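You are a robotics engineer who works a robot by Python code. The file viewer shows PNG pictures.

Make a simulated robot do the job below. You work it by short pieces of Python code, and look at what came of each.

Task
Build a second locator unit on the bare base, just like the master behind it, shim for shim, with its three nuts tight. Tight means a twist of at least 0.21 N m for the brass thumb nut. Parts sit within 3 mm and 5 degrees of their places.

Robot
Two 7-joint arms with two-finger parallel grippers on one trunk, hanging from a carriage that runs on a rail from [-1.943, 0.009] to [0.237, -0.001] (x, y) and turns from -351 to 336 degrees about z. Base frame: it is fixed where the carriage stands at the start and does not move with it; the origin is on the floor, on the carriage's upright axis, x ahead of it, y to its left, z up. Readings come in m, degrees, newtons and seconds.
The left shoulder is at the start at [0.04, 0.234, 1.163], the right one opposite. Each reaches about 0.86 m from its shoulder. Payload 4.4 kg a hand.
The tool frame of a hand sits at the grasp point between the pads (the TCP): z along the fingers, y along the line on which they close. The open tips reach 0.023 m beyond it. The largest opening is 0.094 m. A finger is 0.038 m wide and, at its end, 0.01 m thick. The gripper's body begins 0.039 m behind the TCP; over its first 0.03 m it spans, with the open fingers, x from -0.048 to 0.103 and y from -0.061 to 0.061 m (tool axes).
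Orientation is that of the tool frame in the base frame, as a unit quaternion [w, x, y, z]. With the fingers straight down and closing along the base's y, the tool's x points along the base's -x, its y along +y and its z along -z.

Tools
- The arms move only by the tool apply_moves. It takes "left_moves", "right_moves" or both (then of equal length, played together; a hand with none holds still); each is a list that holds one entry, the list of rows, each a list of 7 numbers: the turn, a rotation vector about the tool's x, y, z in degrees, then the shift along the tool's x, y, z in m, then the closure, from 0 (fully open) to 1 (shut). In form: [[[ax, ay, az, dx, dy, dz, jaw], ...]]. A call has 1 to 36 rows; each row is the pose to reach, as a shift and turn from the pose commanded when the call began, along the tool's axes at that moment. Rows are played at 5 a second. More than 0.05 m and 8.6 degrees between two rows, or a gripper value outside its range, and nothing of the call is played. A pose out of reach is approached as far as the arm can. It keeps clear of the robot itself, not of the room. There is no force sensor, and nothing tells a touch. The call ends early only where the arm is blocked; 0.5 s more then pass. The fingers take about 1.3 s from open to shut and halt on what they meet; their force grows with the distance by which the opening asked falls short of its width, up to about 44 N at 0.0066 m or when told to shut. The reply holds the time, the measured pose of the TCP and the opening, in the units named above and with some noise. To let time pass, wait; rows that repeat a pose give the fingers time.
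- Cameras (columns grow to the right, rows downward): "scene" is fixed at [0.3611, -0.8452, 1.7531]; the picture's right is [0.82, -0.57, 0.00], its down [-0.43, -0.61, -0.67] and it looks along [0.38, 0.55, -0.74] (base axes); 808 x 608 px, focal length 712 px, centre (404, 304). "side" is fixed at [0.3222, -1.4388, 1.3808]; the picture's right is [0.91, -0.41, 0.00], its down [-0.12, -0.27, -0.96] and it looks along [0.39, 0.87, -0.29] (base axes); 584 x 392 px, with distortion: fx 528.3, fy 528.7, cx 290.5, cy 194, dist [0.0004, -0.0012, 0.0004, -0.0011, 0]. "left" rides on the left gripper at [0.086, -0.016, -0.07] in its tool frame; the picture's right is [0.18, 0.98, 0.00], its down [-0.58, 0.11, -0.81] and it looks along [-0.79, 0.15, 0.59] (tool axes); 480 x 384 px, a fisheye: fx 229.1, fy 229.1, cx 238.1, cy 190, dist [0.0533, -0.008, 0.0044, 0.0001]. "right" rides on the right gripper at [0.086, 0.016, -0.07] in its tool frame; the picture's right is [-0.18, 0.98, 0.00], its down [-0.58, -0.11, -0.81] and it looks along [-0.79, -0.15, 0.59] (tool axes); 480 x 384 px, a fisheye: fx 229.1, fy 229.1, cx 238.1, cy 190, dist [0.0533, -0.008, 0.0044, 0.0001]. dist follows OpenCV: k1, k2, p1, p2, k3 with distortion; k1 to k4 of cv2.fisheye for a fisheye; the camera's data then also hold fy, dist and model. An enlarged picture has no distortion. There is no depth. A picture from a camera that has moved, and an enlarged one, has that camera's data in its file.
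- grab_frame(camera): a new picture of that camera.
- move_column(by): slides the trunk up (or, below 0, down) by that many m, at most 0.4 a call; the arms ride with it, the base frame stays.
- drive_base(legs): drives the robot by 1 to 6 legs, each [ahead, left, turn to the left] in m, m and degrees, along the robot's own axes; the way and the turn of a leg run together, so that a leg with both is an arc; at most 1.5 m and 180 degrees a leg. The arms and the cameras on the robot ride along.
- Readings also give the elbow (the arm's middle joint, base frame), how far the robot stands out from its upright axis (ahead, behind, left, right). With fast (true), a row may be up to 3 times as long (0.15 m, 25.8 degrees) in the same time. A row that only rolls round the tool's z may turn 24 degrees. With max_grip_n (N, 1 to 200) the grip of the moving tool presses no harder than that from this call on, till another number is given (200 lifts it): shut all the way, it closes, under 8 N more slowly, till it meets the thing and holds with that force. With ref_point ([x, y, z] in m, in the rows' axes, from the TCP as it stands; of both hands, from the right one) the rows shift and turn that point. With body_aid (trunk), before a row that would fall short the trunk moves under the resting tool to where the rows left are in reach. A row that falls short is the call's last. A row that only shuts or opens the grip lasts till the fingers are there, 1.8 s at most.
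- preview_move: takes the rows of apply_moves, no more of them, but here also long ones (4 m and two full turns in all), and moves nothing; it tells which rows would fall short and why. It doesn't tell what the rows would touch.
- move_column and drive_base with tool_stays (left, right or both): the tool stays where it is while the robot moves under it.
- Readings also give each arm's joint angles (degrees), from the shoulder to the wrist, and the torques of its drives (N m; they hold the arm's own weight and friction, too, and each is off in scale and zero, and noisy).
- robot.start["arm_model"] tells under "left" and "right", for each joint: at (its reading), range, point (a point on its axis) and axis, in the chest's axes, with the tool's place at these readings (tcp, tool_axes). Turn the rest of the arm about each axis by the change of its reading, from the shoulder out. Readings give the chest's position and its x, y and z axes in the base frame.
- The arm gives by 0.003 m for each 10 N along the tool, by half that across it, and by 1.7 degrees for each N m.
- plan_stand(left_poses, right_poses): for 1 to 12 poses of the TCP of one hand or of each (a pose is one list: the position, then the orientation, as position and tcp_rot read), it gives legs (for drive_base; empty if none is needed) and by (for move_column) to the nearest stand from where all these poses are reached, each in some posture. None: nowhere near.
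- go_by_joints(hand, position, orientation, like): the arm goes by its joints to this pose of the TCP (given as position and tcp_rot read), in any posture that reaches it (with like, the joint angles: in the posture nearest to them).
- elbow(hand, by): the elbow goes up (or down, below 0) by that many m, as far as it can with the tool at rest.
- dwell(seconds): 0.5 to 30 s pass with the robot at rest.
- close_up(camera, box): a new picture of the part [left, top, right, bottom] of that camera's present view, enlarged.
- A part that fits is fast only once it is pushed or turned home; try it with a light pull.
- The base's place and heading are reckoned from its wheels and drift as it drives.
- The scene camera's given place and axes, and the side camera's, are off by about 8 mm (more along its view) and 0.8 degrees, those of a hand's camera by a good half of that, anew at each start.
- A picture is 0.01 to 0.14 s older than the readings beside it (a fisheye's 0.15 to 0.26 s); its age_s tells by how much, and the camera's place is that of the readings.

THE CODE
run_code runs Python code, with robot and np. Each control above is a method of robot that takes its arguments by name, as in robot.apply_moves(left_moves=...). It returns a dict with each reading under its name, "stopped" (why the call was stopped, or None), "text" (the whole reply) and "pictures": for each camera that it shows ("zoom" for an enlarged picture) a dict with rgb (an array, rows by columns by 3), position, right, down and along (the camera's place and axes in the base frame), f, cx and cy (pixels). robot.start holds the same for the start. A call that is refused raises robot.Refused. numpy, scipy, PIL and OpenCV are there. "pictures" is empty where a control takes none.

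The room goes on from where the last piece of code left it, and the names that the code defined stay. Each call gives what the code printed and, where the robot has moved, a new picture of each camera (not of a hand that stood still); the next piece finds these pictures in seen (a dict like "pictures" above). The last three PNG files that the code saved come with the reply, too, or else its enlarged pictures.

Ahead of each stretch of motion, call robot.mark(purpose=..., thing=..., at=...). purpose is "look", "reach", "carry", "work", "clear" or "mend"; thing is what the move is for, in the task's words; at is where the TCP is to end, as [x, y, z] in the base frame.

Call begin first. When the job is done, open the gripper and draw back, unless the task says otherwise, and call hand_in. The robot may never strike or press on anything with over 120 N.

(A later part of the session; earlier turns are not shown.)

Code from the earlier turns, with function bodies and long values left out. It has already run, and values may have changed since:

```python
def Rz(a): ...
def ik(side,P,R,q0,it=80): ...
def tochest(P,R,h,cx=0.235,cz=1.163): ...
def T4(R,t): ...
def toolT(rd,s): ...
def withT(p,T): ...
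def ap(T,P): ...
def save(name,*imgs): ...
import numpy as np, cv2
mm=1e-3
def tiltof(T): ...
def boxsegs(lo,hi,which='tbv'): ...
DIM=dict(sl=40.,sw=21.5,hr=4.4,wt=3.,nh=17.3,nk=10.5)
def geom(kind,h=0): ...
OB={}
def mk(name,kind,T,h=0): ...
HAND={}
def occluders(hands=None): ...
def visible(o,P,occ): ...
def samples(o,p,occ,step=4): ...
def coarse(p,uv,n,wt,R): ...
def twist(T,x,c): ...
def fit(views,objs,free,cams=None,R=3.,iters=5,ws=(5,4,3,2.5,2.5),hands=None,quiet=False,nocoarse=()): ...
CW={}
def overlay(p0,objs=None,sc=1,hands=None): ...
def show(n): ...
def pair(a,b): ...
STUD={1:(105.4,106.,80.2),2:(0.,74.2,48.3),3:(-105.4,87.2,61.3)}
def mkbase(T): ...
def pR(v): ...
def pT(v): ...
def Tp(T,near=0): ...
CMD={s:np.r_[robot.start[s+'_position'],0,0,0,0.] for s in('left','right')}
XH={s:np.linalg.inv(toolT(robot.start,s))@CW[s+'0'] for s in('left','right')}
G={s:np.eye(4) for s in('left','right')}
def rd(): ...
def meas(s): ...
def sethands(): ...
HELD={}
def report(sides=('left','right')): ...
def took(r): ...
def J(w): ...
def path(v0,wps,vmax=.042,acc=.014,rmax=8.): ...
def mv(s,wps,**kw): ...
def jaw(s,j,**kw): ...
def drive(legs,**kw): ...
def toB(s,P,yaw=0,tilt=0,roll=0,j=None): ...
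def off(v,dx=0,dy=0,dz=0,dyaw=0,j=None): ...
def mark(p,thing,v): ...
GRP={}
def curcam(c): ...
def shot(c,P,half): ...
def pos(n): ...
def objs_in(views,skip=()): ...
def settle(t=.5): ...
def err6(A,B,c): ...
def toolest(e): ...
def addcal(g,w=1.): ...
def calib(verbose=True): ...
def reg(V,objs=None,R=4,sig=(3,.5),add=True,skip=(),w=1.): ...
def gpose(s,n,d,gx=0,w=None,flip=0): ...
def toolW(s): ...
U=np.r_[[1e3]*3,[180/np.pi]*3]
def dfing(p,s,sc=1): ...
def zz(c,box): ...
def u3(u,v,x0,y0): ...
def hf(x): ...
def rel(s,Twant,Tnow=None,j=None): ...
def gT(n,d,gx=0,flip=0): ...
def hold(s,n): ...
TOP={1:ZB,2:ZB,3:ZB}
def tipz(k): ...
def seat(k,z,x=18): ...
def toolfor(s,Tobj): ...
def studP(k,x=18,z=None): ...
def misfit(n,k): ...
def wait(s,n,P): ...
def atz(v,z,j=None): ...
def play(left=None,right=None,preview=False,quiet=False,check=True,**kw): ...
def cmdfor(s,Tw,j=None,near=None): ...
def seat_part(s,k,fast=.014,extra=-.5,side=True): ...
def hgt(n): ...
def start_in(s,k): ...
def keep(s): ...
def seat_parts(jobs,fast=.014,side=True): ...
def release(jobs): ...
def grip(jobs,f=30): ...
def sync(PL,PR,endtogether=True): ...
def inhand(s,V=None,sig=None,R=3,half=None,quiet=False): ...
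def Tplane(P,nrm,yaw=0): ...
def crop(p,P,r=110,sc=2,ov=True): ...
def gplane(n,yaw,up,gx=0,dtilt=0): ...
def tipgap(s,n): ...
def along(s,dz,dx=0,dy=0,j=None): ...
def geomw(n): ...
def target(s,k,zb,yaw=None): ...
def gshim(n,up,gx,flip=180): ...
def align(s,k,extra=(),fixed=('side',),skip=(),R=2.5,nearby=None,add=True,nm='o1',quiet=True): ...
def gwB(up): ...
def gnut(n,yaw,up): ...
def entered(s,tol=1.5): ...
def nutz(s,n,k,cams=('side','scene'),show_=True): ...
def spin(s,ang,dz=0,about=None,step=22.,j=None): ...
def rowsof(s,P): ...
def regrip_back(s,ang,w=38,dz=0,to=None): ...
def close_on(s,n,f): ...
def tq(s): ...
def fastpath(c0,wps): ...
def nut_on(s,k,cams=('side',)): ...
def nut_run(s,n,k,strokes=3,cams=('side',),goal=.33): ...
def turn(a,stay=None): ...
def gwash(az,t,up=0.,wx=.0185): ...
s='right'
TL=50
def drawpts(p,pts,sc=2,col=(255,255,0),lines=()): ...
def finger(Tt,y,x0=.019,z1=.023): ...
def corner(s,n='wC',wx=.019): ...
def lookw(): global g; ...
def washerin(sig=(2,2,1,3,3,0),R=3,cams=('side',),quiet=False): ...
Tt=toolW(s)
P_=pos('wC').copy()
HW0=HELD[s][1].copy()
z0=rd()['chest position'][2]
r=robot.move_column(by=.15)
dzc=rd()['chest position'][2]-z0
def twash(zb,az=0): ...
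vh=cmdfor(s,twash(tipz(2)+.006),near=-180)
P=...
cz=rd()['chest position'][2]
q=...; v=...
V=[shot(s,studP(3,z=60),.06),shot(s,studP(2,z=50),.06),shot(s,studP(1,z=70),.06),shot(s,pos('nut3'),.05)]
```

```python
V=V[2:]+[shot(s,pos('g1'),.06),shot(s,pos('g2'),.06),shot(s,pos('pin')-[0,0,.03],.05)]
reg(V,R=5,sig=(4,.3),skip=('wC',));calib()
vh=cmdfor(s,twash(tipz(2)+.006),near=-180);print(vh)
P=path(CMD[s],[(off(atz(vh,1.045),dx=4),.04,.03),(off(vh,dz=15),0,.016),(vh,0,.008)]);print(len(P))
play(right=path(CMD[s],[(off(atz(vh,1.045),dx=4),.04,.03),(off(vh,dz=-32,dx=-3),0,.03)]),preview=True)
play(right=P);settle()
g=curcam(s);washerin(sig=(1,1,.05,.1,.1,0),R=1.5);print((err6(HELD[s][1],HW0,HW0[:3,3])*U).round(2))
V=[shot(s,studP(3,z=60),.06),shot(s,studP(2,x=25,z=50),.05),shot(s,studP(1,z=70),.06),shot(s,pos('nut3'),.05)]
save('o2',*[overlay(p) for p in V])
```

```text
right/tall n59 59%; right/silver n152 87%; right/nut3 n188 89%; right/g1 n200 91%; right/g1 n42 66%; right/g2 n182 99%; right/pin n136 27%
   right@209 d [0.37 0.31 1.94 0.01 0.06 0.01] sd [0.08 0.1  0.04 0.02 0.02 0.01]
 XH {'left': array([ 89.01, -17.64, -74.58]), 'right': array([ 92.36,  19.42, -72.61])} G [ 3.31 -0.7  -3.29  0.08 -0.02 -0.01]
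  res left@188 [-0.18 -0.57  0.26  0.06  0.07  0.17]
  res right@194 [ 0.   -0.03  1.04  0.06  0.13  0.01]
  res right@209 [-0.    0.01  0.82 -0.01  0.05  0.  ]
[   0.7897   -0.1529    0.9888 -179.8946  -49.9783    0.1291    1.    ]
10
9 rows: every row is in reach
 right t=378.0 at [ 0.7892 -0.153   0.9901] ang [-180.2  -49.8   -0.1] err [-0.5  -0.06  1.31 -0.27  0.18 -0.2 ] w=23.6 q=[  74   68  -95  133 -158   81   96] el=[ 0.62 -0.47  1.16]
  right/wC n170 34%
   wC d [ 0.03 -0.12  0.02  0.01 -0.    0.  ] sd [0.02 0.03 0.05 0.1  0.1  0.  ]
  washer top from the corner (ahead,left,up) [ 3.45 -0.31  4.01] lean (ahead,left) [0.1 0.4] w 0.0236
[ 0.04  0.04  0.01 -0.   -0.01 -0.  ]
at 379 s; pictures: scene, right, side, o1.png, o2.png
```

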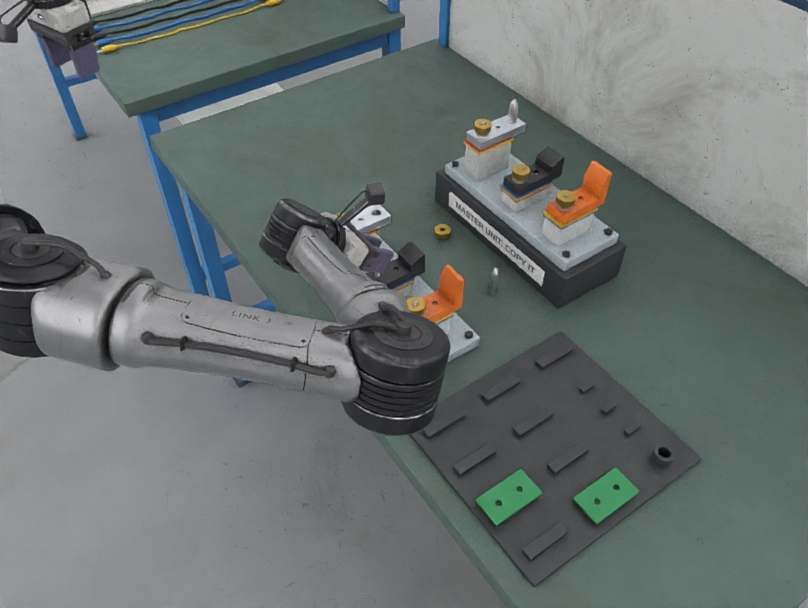

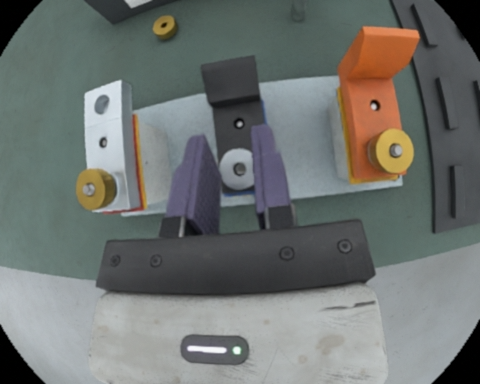

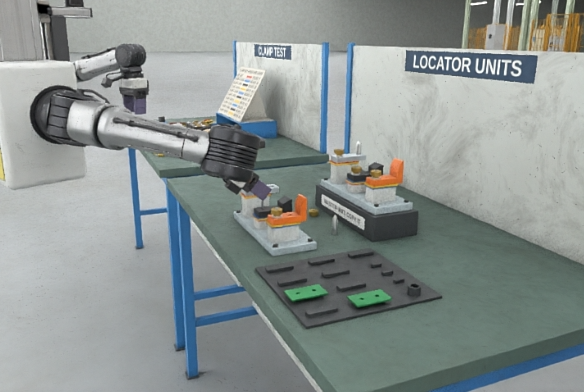

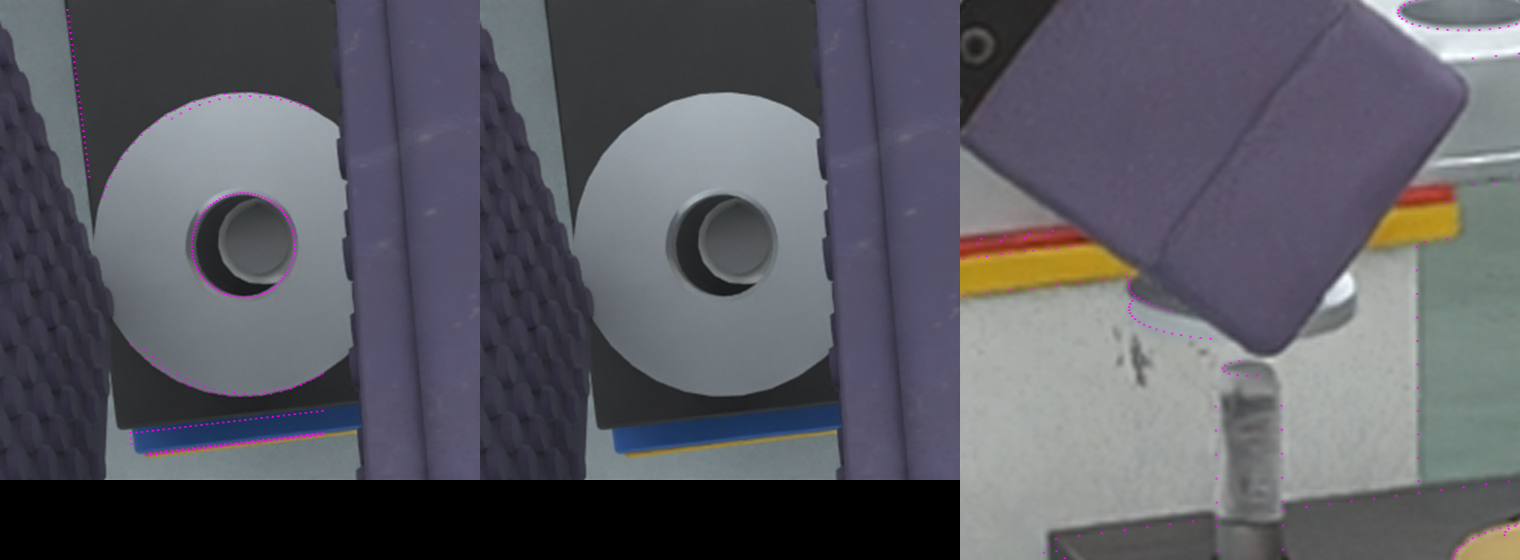

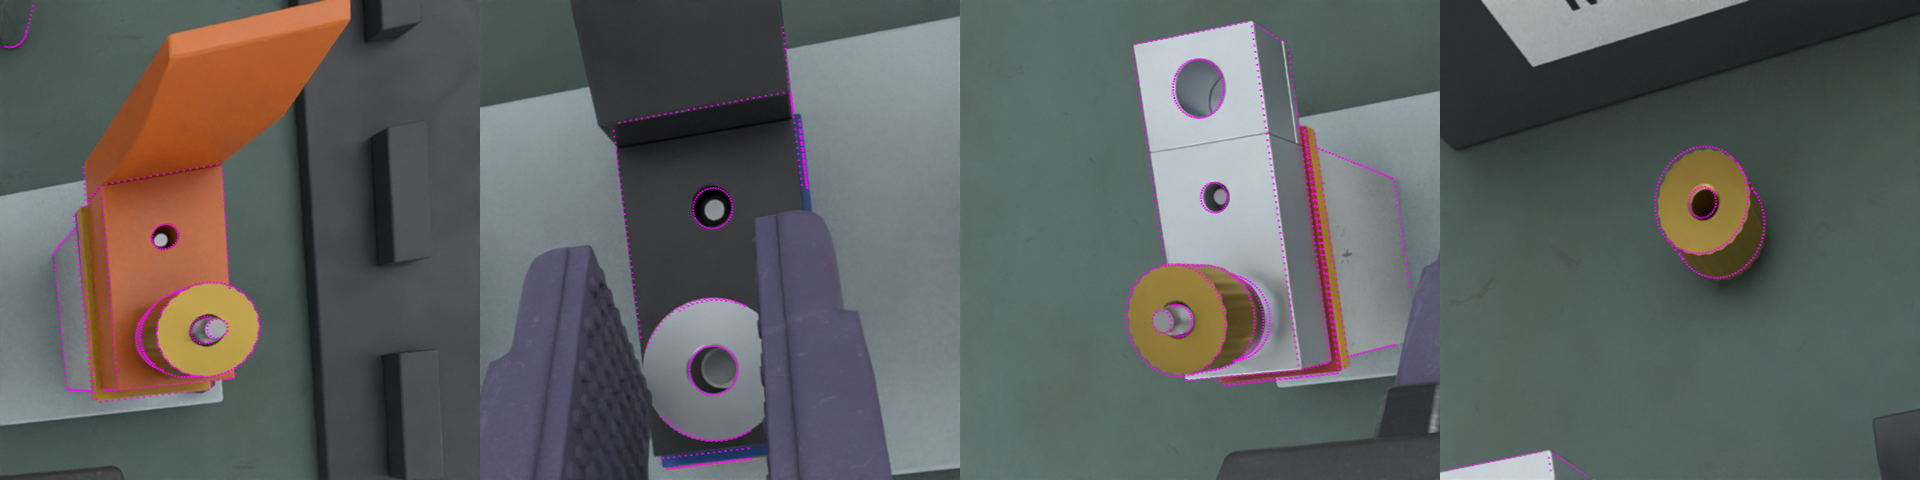

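```python
st=[m for m in OB if m!='wC']
fit(V,st,{'black':(.5,.5,.3,0,0,.5)},{g:([2,2,2,.12,.12,.12],HAND[s][0][:3,3])},R=2.5,quiet=False)
print('camera against reading',(err6(CW[g],G[s]@toolest(GRP[g])@XH[s],HAND[s][0][:3,3])*U).round(2));addcal(g)
Vi=washerin(sig=(1,1,.05,.1,.1,0),R=1.5);o=misfit('wC',2);show('black')
p=Vi[0];pp=withT(p,CW[p['grp']]);tip=studP(2,0,STUD[2][1])
ring=lambda C,r:[C+np.array([r*np.cos(a),r*np.sin(a),0])*mm for a in np.linspace(0,2*np.pi,13)]
im=drawpts(p,[],4,lines=[ring(tip,3.2),ring(pos('wC'),4.4)])[640:1320,640:1320]
save('o1',im,cv2.resize(p['rgb'],None,fx=4,fy=4,interpolation=cv2.INTER_CUBIC)[640:1320,640:1320])
```

```text
right/mid n56 83%; right/orange n143 78%; right/y1 n85 48%; right/nut2 n167 68%; right/wA n54 92%; right/black n167 79%; right/y3 n36 33%; right/bl1 n57 50%; right/tall n72 54%; right/silver n311 82%; right/y2 n80 100%; right/nut1 n175 74%; right/r2 n126 38%; right/wB n83 72%; right/silver n31 90%; right/nut3 n183 89%
   black d [ 0.5   0.63  0.05  0.    0.   -0.44] sd [0.07 0.08 0.22 0.   0.   0.14]
   right@211 d [-0.14  0.29  0.46 -0.08 -0.14  0.07] sd [0.03 0.06 0.03 0.03 0.01 0.01]
camera against reading [-0.43 -0.02  0.28 -0.08 -0.08  0.02]
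  right/wC n170 48%
   wC d [-0.    0.13  0.01 -0.01  0.    0.  ] sd [0.02 0.02 0.05 0.1  0.1  0.  ]
  washer top from the corner (ahead,left,up) [ 3.44 -0.17  4.03] lean (ahead,left) [-0.   0.5] w 0.0236
  hole - stud tip [-0.74  0.18  7.78] yaw 31.71 lean [-0.04  0.47]
  black at [ 820.29 -153.42  926.75] yaw -0.75 lean [0. 0.]
at 379 s; pictures: o1.png
```

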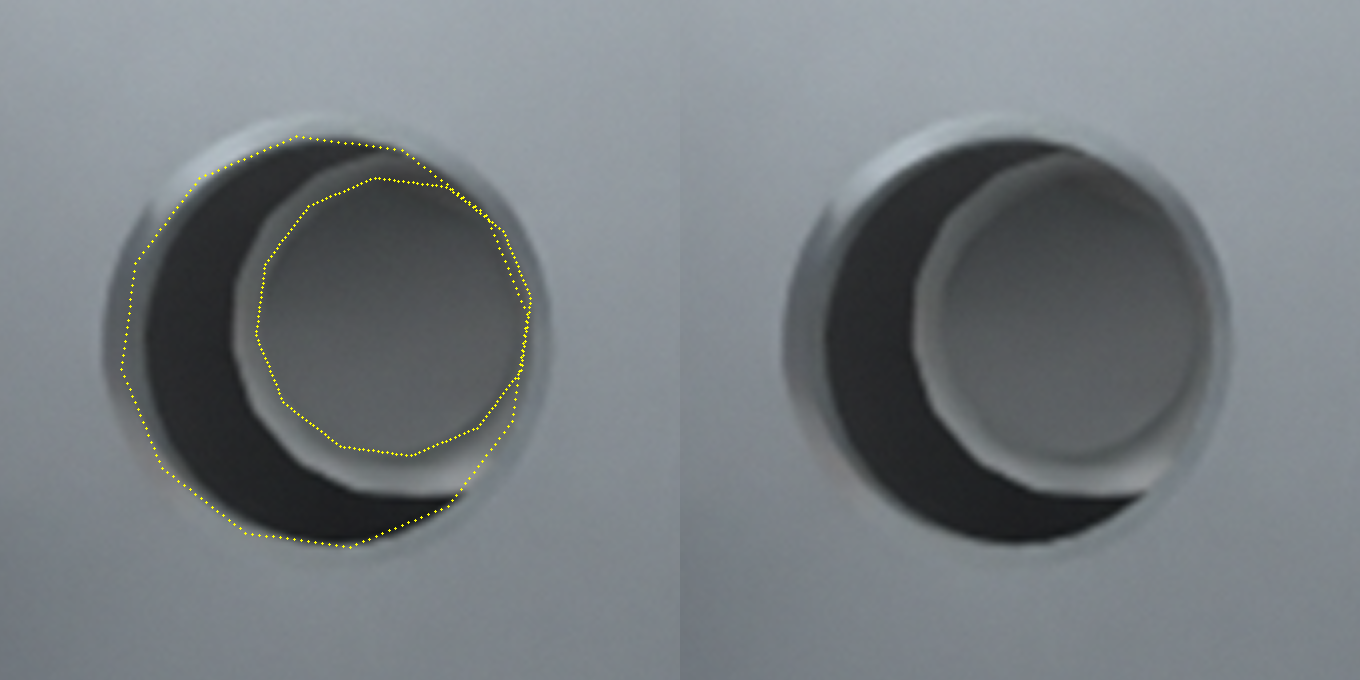

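```python
v=off(CMD[s],dx=-o[0][0],dy=-o[0][1],dz=-o[0][2]);VT=v.copy()
mark('carry','washer',off(v,dz=-23))
mv(s,[(off(v,dz=2.5),.001,.003),(off(v,dz=-6),0,.003)])
Vi=washerin(sig=(1,1,.05,.1,.1,0),R=1.5);print((err6(HELD[s][1],HW0,HW0[:3,3])*U).round(2));misfit('wC',2);
```

```text
right t=379.9 at [ 0.79   -0.1541  0.976 ] ang [-180.2  -49.8    0. ] err [-0.44 -0.98  1.   -0.35  0.18 -0.12] w=23.6 q=[  73   68  -96  132 -160   80   97] el=[ 0.62 -0.47  1.16]
  right/wC n143 34%
   wC d [-0.   -0.4   0.02  0.01 -0.01  0.  ] sd [0.02 0.02 0.05 0.1  0.1  0.  ]
  washer top from the corner (ahead,left,up) [ 3.44 -0.57  4.04] lean (ahead,left) [0.1 0.4] w 0.0236
[ 0.06  0.3  -0.01 -0.   -0.   -0.  ]
  hole - stud tip [ 0.24 -1.56 -6.77] yaw 31.64 lean [0.1  0.38]
at 380 s; pictures: scene, right, side, o1.png
```

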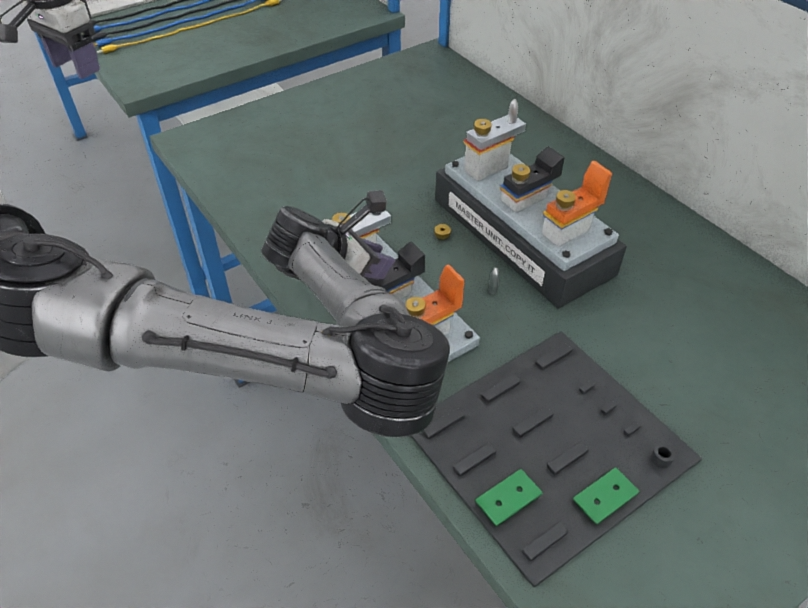

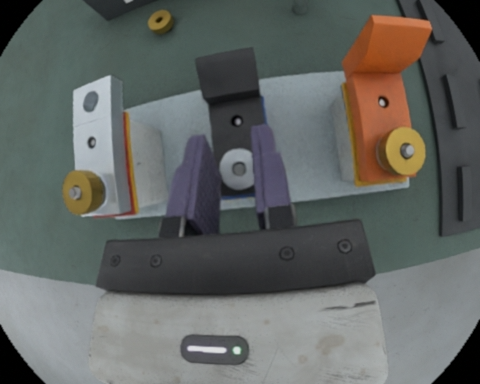

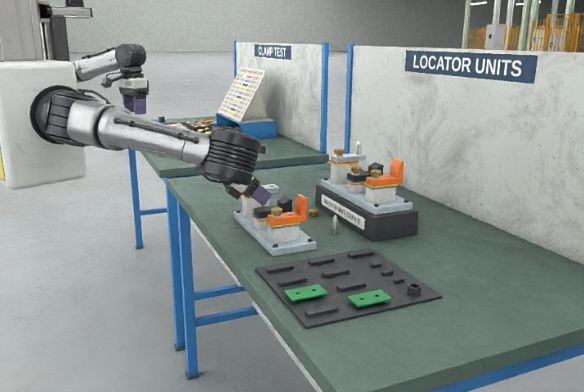

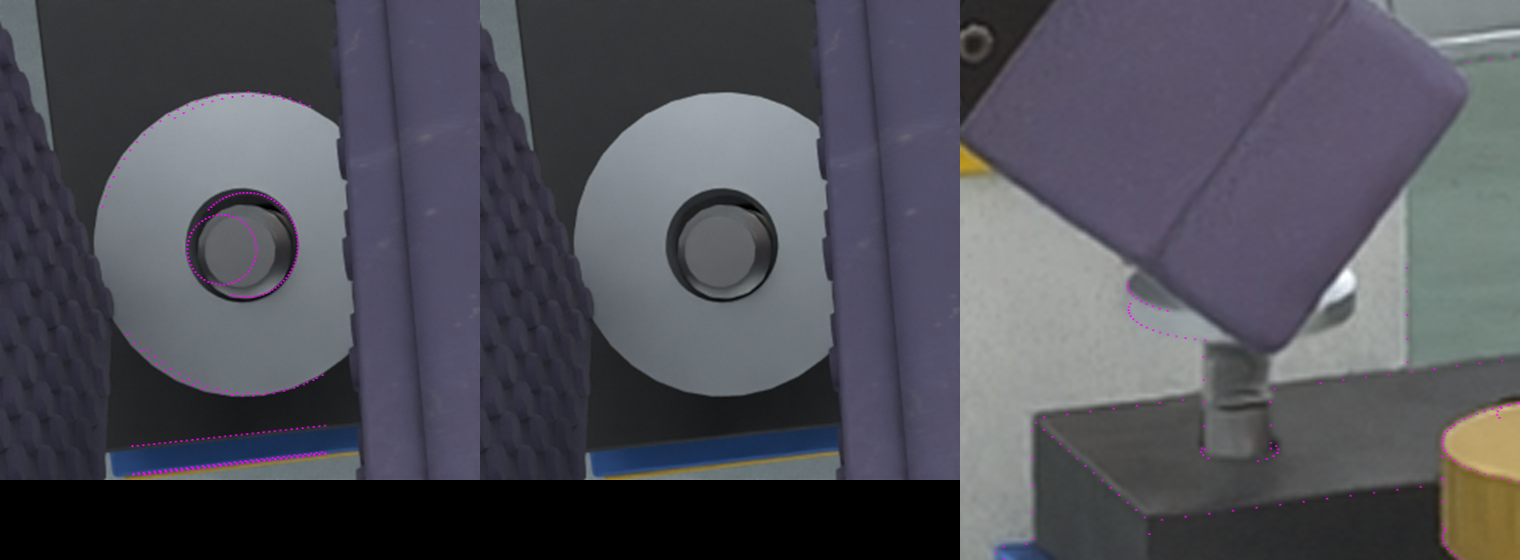

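```python
mv(s,[(off(VT,dz=-19,dy=.5),0,.007),(off(VT,dz=-23,dy=.5),0,.003)])
release({'right':(44,2)});settle()
F=shot('side',pos('wC'),.01);Vi=shot(s,pos('wC'),.025)
save('o1',overlay(Vi),crop(F,pos('wC'),90,3,False))
print(TOP)
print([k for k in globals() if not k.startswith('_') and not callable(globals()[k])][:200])
A=shot('scene',np.array([1.03,-.08,.90]),.11);B_=shot('side',np.array([1.03,-.15,.92]),.12)
save('o2',A['rgb'],B_['rgb'])
```

```text
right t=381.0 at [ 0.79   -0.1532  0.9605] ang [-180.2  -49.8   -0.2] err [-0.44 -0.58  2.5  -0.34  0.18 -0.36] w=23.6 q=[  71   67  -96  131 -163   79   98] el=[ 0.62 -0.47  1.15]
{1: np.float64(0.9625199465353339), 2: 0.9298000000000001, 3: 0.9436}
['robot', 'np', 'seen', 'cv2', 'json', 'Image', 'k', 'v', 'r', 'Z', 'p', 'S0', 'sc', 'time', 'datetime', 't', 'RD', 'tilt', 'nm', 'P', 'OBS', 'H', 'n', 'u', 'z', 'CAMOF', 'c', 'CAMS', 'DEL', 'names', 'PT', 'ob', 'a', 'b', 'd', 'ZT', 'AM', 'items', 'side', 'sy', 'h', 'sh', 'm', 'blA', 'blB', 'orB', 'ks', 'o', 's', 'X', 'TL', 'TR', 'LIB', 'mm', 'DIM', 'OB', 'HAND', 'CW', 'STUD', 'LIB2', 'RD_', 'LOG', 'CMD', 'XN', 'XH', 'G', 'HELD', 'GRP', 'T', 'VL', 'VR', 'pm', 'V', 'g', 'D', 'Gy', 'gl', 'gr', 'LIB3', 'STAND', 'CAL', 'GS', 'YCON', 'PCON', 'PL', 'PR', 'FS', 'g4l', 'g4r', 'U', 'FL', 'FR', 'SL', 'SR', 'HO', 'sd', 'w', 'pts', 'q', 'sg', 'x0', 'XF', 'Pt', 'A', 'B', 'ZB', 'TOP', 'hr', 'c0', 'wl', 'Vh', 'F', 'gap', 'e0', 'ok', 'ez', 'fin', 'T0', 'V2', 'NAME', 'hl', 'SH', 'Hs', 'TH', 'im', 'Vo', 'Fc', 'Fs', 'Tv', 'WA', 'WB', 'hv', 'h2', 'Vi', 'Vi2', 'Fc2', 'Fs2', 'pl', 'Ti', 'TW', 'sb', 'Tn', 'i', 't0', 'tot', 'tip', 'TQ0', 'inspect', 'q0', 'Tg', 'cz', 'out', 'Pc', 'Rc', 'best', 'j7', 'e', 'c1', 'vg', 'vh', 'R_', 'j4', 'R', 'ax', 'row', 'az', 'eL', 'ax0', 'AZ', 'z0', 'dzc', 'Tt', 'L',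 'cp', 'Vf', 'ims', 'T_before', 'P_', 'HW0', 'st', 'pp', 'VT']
at 382 s; pictures: scene, right, side, o1.png, o2.png
```

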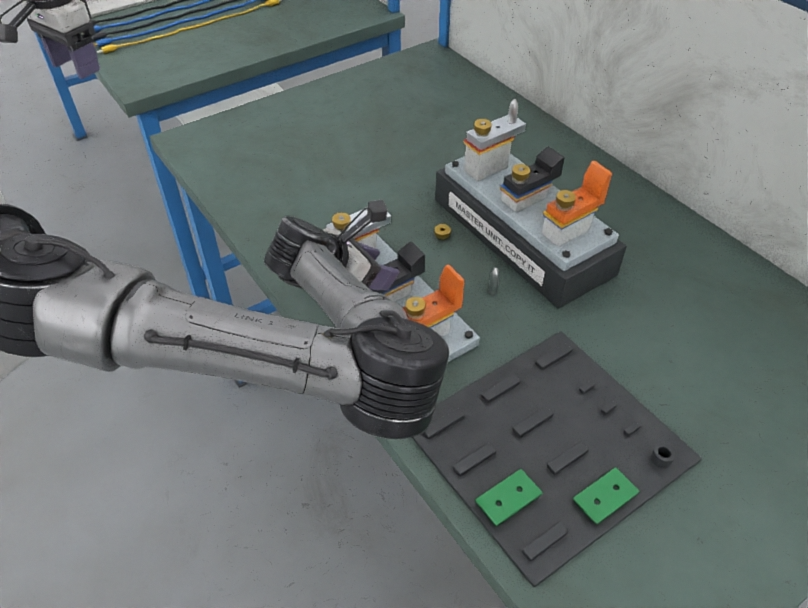

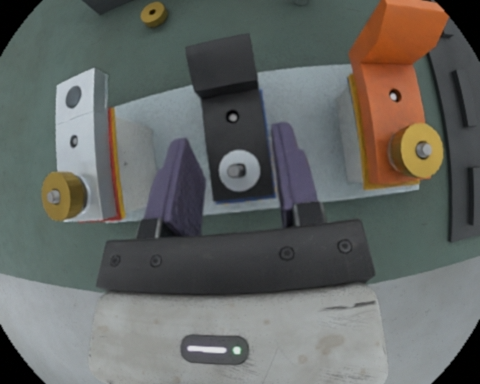

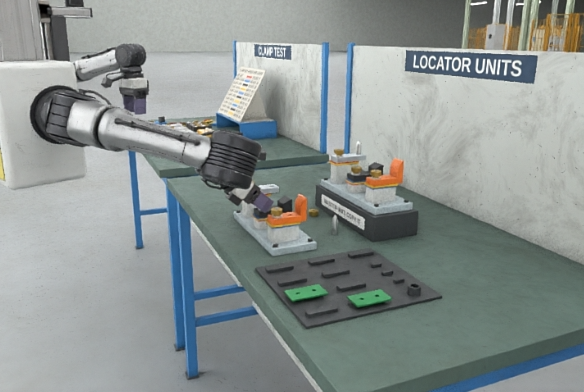

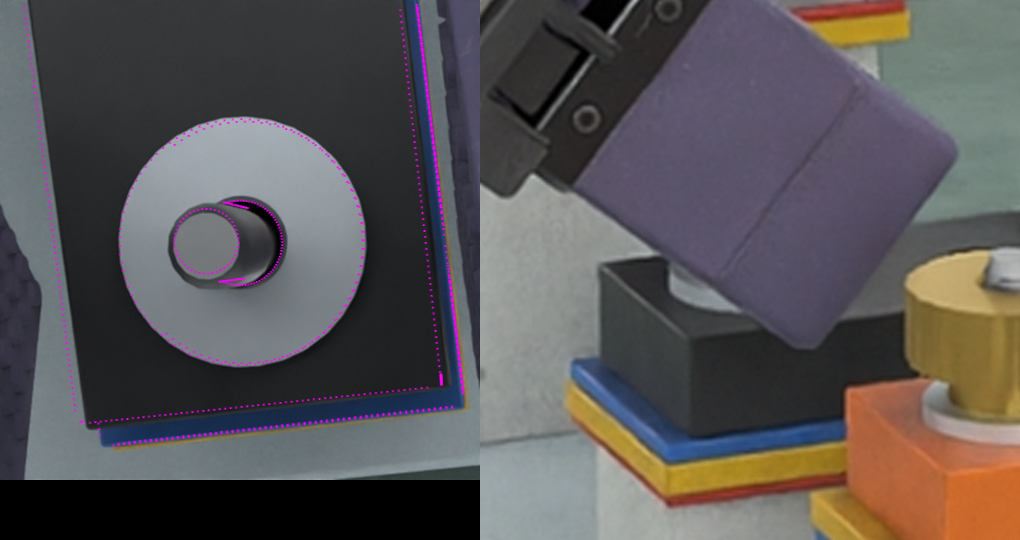

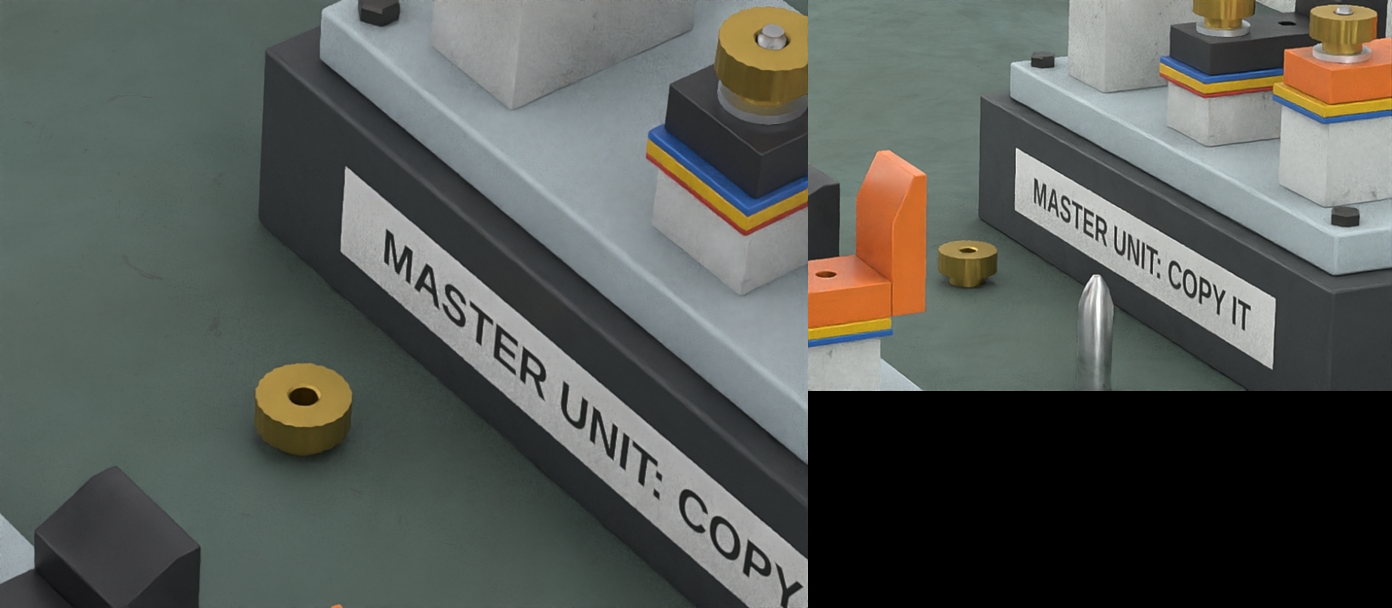

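```python
def rayW(p,u):
    q=withT(p,CW[p['grp']]);d=np.array(q['along'])+np.array(q['right'])*(u[0]-q['cx'])/q['f']+np.array(q['down'])*(u[1]-q['cy'])/q['f'];return np.array(q['position']),d/np.linalg.norm(d)
def triW(*a):
    M=np.zeros((3,3));b=np.zeros(3);Rr=[rayW(p,u) for p,u in a]
    for o,d in Rr: N=np.eye(3)-np.outer(d,d);M+=N;b+=N@o
    X=np.linalg.solve(M,b);return X,max(np.linalg.norm(np.cross(X-o,d)) for o,d in Rr)*1000
print('ped bottom',triW((A,(259,219)),(B_,(172,217))));print('ped top',triW((A,(265,49)),(B_,(172,97))));print('plate top',triW((A,(321,10)),(B_,(203,64))))
print('tall corner',triW((A,(514,107)),(B_,(297,93))),'short corner',triW((A,(745,294)),(B_,(395,147))))
X,_=triW((A,(265,49)),(B_,(172,97)));o,d=rayW(B_,(527,290));print('ped near top',o+d*(X[2]-o[2])/d[2])
print(pos('nut3'),pos('pin'))
Tt=toolW(s)
C1=shot('side',ap(Tt,[.02,0,-.05]),.11);C2=shot('scene',ap(Tt,[.03,0,-.05]),.10)
TLf=G['left']@toolT(rd(),'left');C3=shot('side',ap(TLf,[.02,0,-.05]),.11)
save('o1',C1['rgb'],C2['rgb']);save('o2',cv2.resize(C3['rgb'],None,fx=2,fy=2,interpolation=cv2.INTER_CUBIC))
```

```text
ped bottom (array([1.0507, 0.0197, 0.8571]), np.float64(0.21503182473660423))
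ped top (array([1.0509, 0.0216, 0.924 ]), np.float64(0.3635485695743718))
plate top (array([1.0604, 0.0056, 0.945 ]), np.float64(0.13124000533141858))
tall corner (array([ 1.0772, -0.0681,  0.9462]), np.float64(0.30694867911691914)) short corner (array([ 1.0736, -0.1759,  0.9478]), np.float64(1.738128249733943))
ped near top [ 1.0537 -0.3235  0.924 ]
[ 0.9982 -0.0724  0.8738] [ 0.9832 -0.2354  0.9118]
at 382 s; pictures: o1.png, o2.png
```

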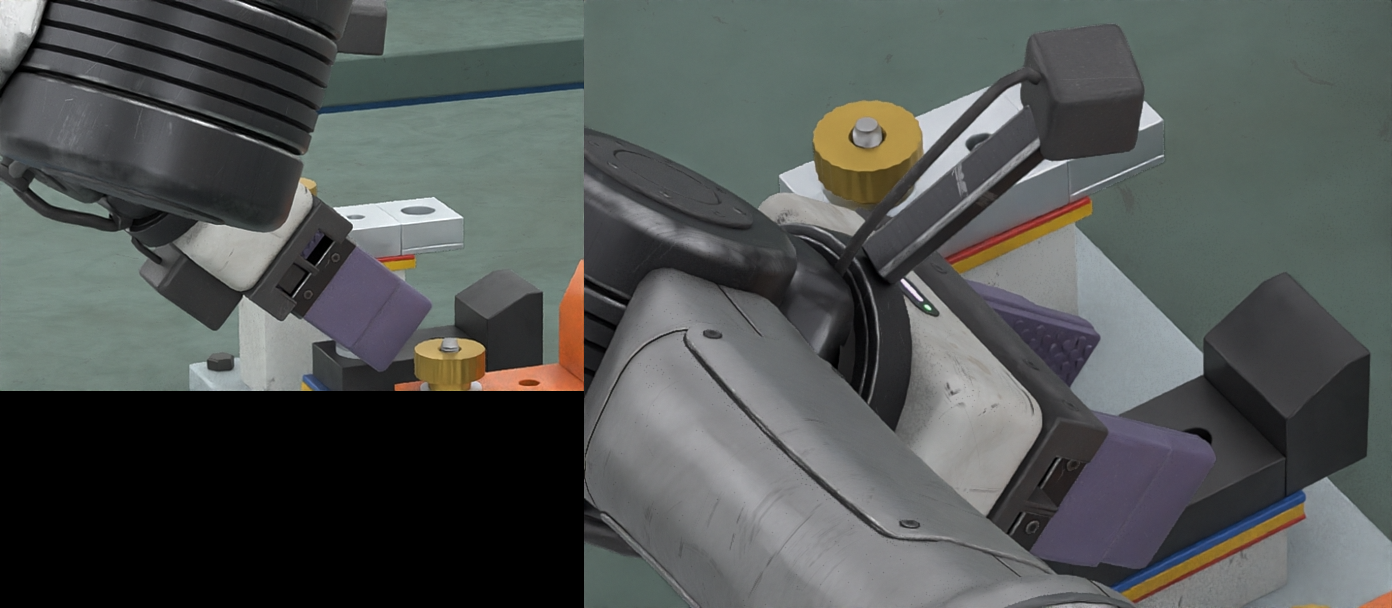

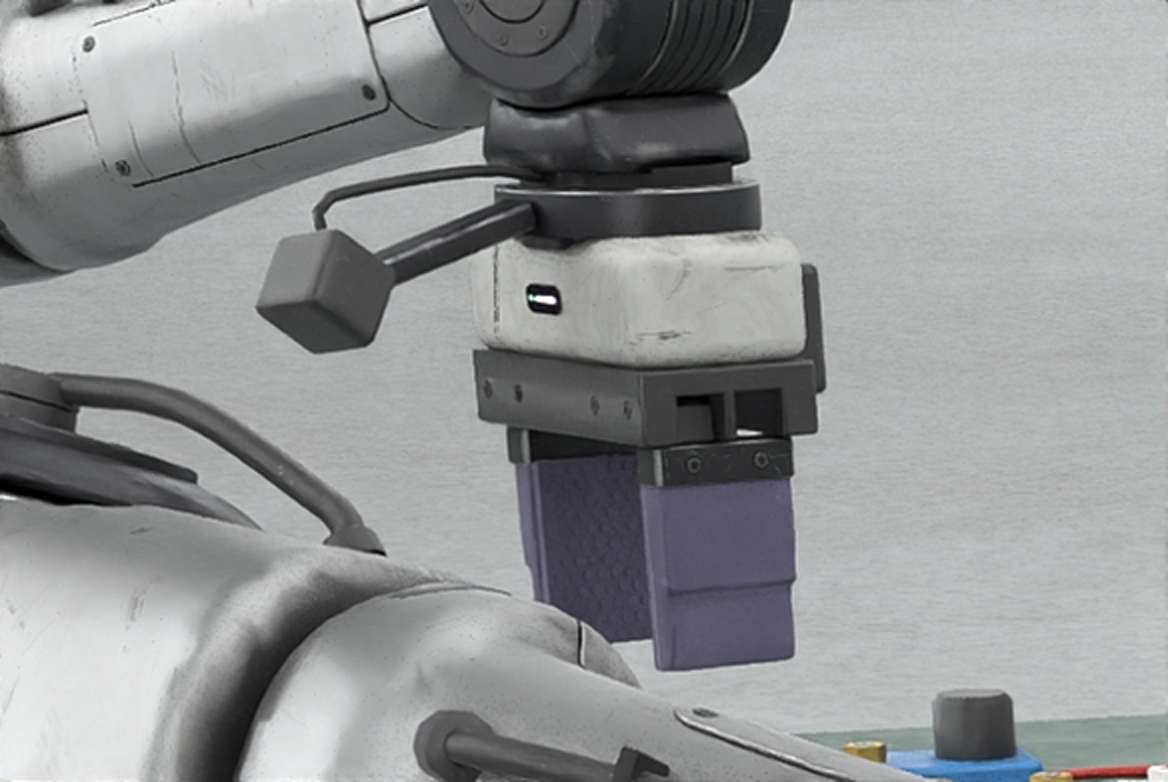

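```python
Tt=toolW(s);Ti_=np.linalg.inv(Tt)
Ea=shot(s,ap(Tt,[.023,-.048,-.048]),.02);Eb=shot(s,ap(Tt,[.023,.048,-.048]),.02)
def boxl(T,lo,hi):
    c=[[x,y,z] for x in(lo[0],hi[0]) for y in(lo[1],hi[1]) for z in(lo[2],hi[2])];c=[ap(T,np.array(a)*mm) for a in c]
    return [[c[i],c[j]] for i in range(8) for j in range(i) if bin(i^j).count('1')==1]
HB=[((-23,-50,-57),(23,50,-39)),((-48,-20,-85),(-26,20,-50)),((-26,-48,-90),(26,48,-57))]
Lb=sum([boxl(Tt,*b) for b in HB[:1]],[])
LL=sum([boxl(TLf,*b) for b in HB],[])
save('o1',drawpts(Ea,[],1,lines=Lb),drawpts(Eb,[],1,lines=Lb));save('o2',drawpts(C3,[],2,lines=LL));save('o3',drawpts(C2,[],1,lines=sum([boxl(Tt,*b) for b in HB],[])),drawpts(C1,[],1,lines=sum([boxl(Tt,*b) for b in HB],[])))
```

```text
at 382 s; pictures: o1.png, o2.png, o3.png
```

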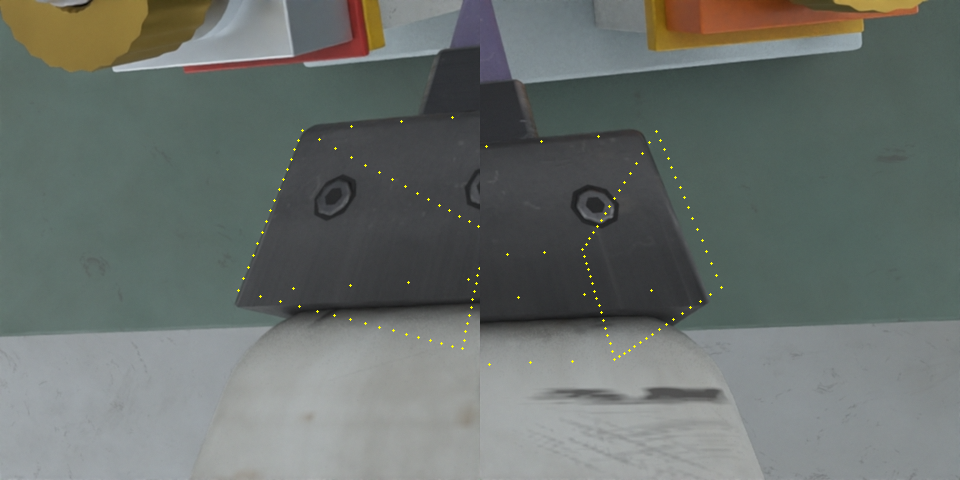

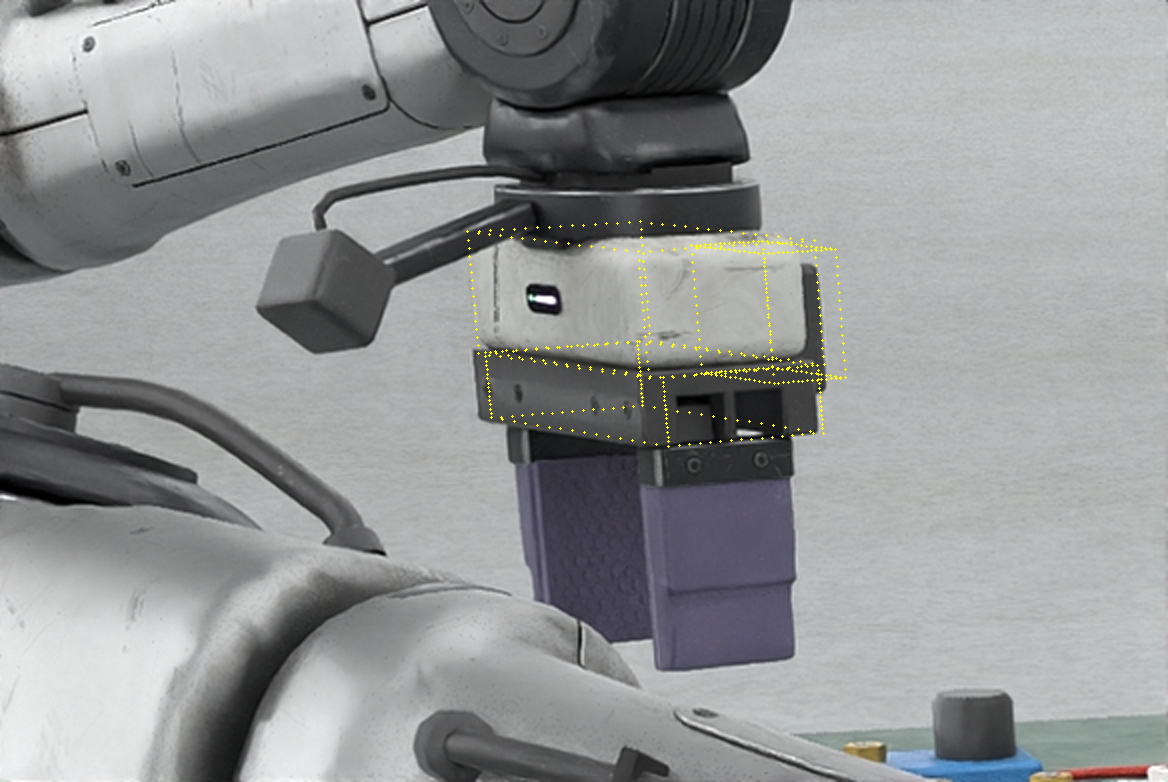

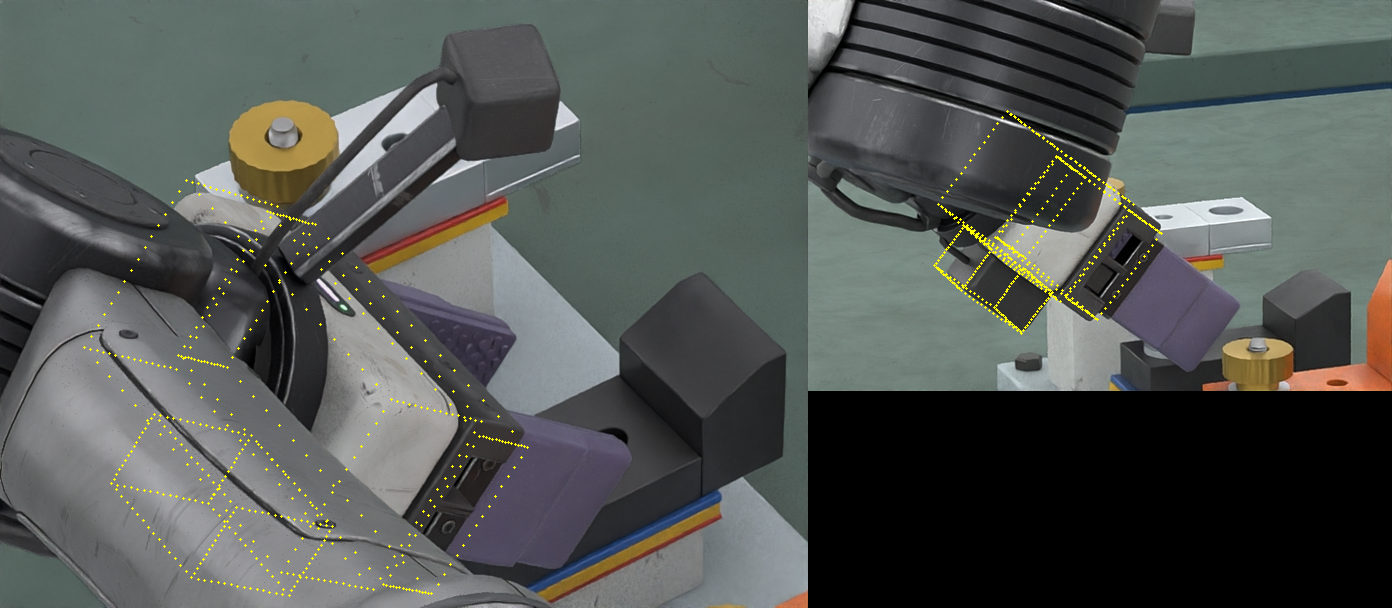

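```python
vg=cmdfor(s,gnut('nut3',-270,-10),J(44),near=-270);print(vg)
c=CMD[s];vh=off(vg,dz=28,dx=-2)
mark('reach','thumb nut',vg)
P=path(c,[(off(atz(c,1.035),dx=3),.04,.03),(np.array([.93,-.10,1.05,-255,-6,0,J(44)]),.04,.042),(np.r_[vh[0]-.004,vh[1],.99,vh[3:]],.03,.035),(vh,0,.02)]);print(len(P));print(P[:,:5].round(3))
play(right=np.vstack([P,off(vg,dz=-1,dx=2)]),preview=True)
q=np.array(rd()['right_joint angles']);cz=rd()['chest position'][2]
for v in list(P[::3])+[vg]:
    Pc,Rc=tochest(v[:3],pR(v),20.2,cx=.234,cz=cz);q,e=ik('right',Pc,Rc,q);print(v[:3].round(3),q.round(0),round(e,4))
```

```text
[   0.9949   -0.0717    0.8899 -269.9934   -0.083     0.0216    0.5319]
22
[[   0.791   -0.153    0.967 -179.895  -49.978]
 [   0.792   -0.153    0.99  -179.895  -49.978]
 [   0.794   -0.152    1.019 -180.753  -49.476]
 [   0.803   -0.149    1.036 -185.187  -46.88 ]
 [   0.813   -0.145    1.037 -190.558  -43.734]
 [   0.825   -0.14     1.038 -197.408  -39.723]
 [   0.838   -0.136    1.04  -204.305  -35.685]
 [   0.85    -0.131    1.041 -211.201  -31.647]
 [   0.863   -0.126    1.043 -218.097  -27.609]
 [   0.875   -0.121    1.044 -224.994  -23.57 ]
 [   0.888   -0.116    1.045 -231.89   -19.532]
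 [   0.901   -0.111    1.047 -238.786  -15.494]
 [   0.913   -0.107    1.048 -245.526  -11.548]
 [   0.923   -0.103    1.048 -250.662   -8.577]
 [   0.935   -0.097    1.042 -255.561   -6.046]
 [   0.952   -0.089    1.027 -260.597   -3.801]
 [   0.971   -0.08     1.008 -265.445   -1.878]
 [   0.984   -0.074    0.988 -268.699   -0.594]
 [   0.99    -0.072    0.965 -269.957   -0.097]
 [   0.991   -0.072    0.945 -269.993   -0.083]
 [   0.992   -0.072    0.926 -269.993   -0.083]
 [   0.993   -0.072    0.918 -269.993   -0.083]]
23 rows: every row is in reach
[ 0.791 -0.153  0.967] [  71.   68.  -96.  132. -162.   79.   97.] 0.0001
[ 0.803 -0.149  1.036] [  80.   67.  -90.  132. -146.   88.   94.] 0.0
[ 0.838 -0.136  1.04 ] [  82.   58.  -86.  118. -130.   98.  102.] 0.0
[ 0.875 -0.121  1.044] [  82.   51.  -81.  101. -116.  103.  112.] 0.0
[ 0.913 -0.107  1.048] [  81.   45.  -76.   84. -107.  103.  122.] 0.0001
[ 0.952 -0.089  1.027] [  79.   39.  -73.   69. -104.   99.  129.] 0.0
[ 0.99  -0.072  0.965] [  76.   31.  -73.   52. -106.   90.  129.] 0.0
[ 0.993 -0.072  0.918] [  73.   29.  -73.   47. -106.   85.  127.] 0.0001
[ 0.995 -0.072  0.89 ] [  71.   27.  -74.   43. -107.   83.  124.] 0.0
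at 382 s; pictures: scene, side
```

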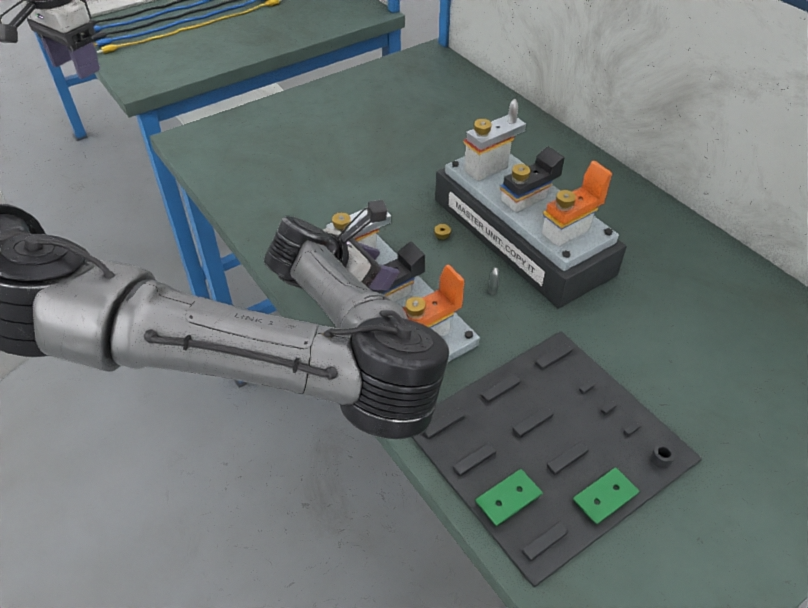

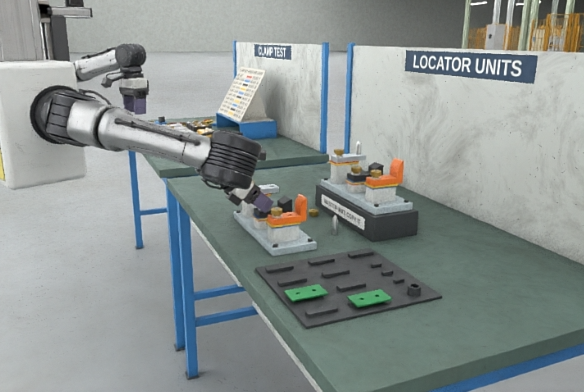

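```python
play(right=P);settle();g=curcam(s)
V=[shot(s,pos('nut3'),.025),shot(s,studP(1,x=45,z=70),.06),shot(s,studP(2,x=30,z=40),.06)]
F=shot('side',np.array([1.03,-.07,.93]),.06)
fit(V,[m for m in OB],{'nut3':(.5,.5,.2,0,0,0)},{g:([2,2,2,.12,.12,.12],HAND[s][0][:3,3])},R=3)
print('camera against reading',(err6(CW[g],G[s]@toolest(GRP[g])@XH[s],HAND[s][0][:3,3])*U).round(2));addcal(g)
tipgap(s,'nut3');save('o1',*[overlay(p) for p in V],F['rgb'])
```

```text
right t=387.2 at [ 0.9918 -0.0746  0.9198] ang [-270.    -0.5    0.2] err [-1.08 -2.91  1.9  -0.01 -0.4   0.14] w=44.1 q=[  72   29  -73   47 -107   86  126] el=[ 0.71 -0.24  1.12]
  right/nut3 n260 58%; right/tall n117 75%; right/silver n246 85%; right/y2 n32 81%; right/tall n84 57%; right/silver n35 51%; right/y2 n36 94%; right/nut3 n93 90%; right/r2 n30 53%
   nut3 d [ 0.22  0.2  -0.2   0.    0.    0.  ] sd [0.14 0.23 0.14 0.   0.   0.  ]
   right@217 d [ 1.37  0.92 -0.27  0.02 -0.09 -0.05] sd [0.13 0.22 0.12 0.06 0.05 0.07]
camera against reading [ 0.53  0.6  -0.72  0.04 -0.1  -0.05]
  nut3 from the tips (ahead,left,up) [  2.55  -2.02 -19.81] lean [-0.3  -0.03]
at 388 s; pictures: scene, right, side
```

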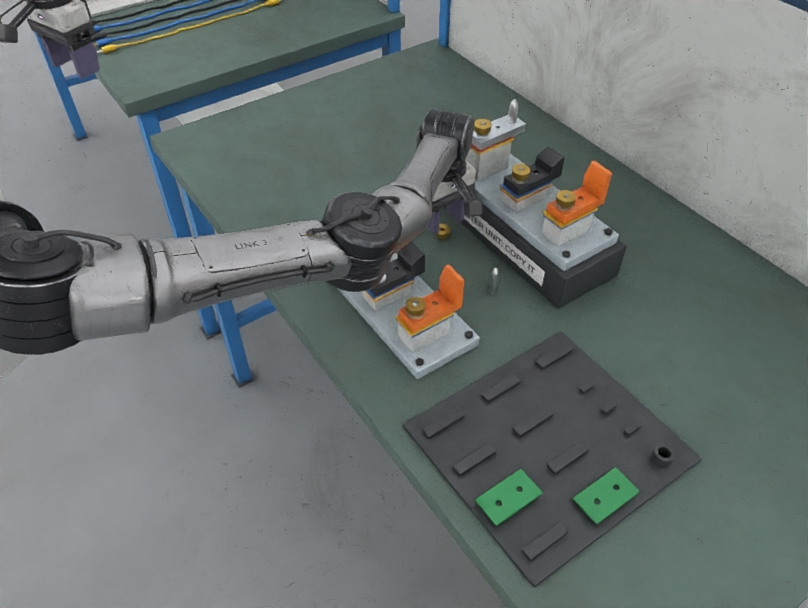

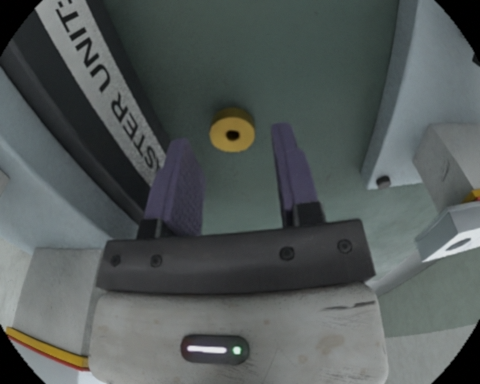

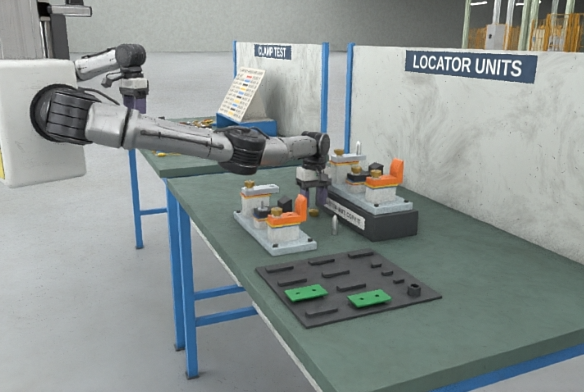

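```python
F=shot('side',np.array([1.03,-.07,.96]),.09)
save('p1',*[overlay(p) for p in V[:2]]);save('p2',cv2.resize(F['rgb'],None,fx=2,fy=2,interpolation=cv2.INTER_CUBIC))
vg=rel(s,gnut('nut3',-270,-10));print(vg-CMD[s])
```

```text
[ 0.002   0.0023 -0.0298  0.0541  0.3009  0.0307  0.    ]
at 388 s; pictures: p1.png, p2.png
```

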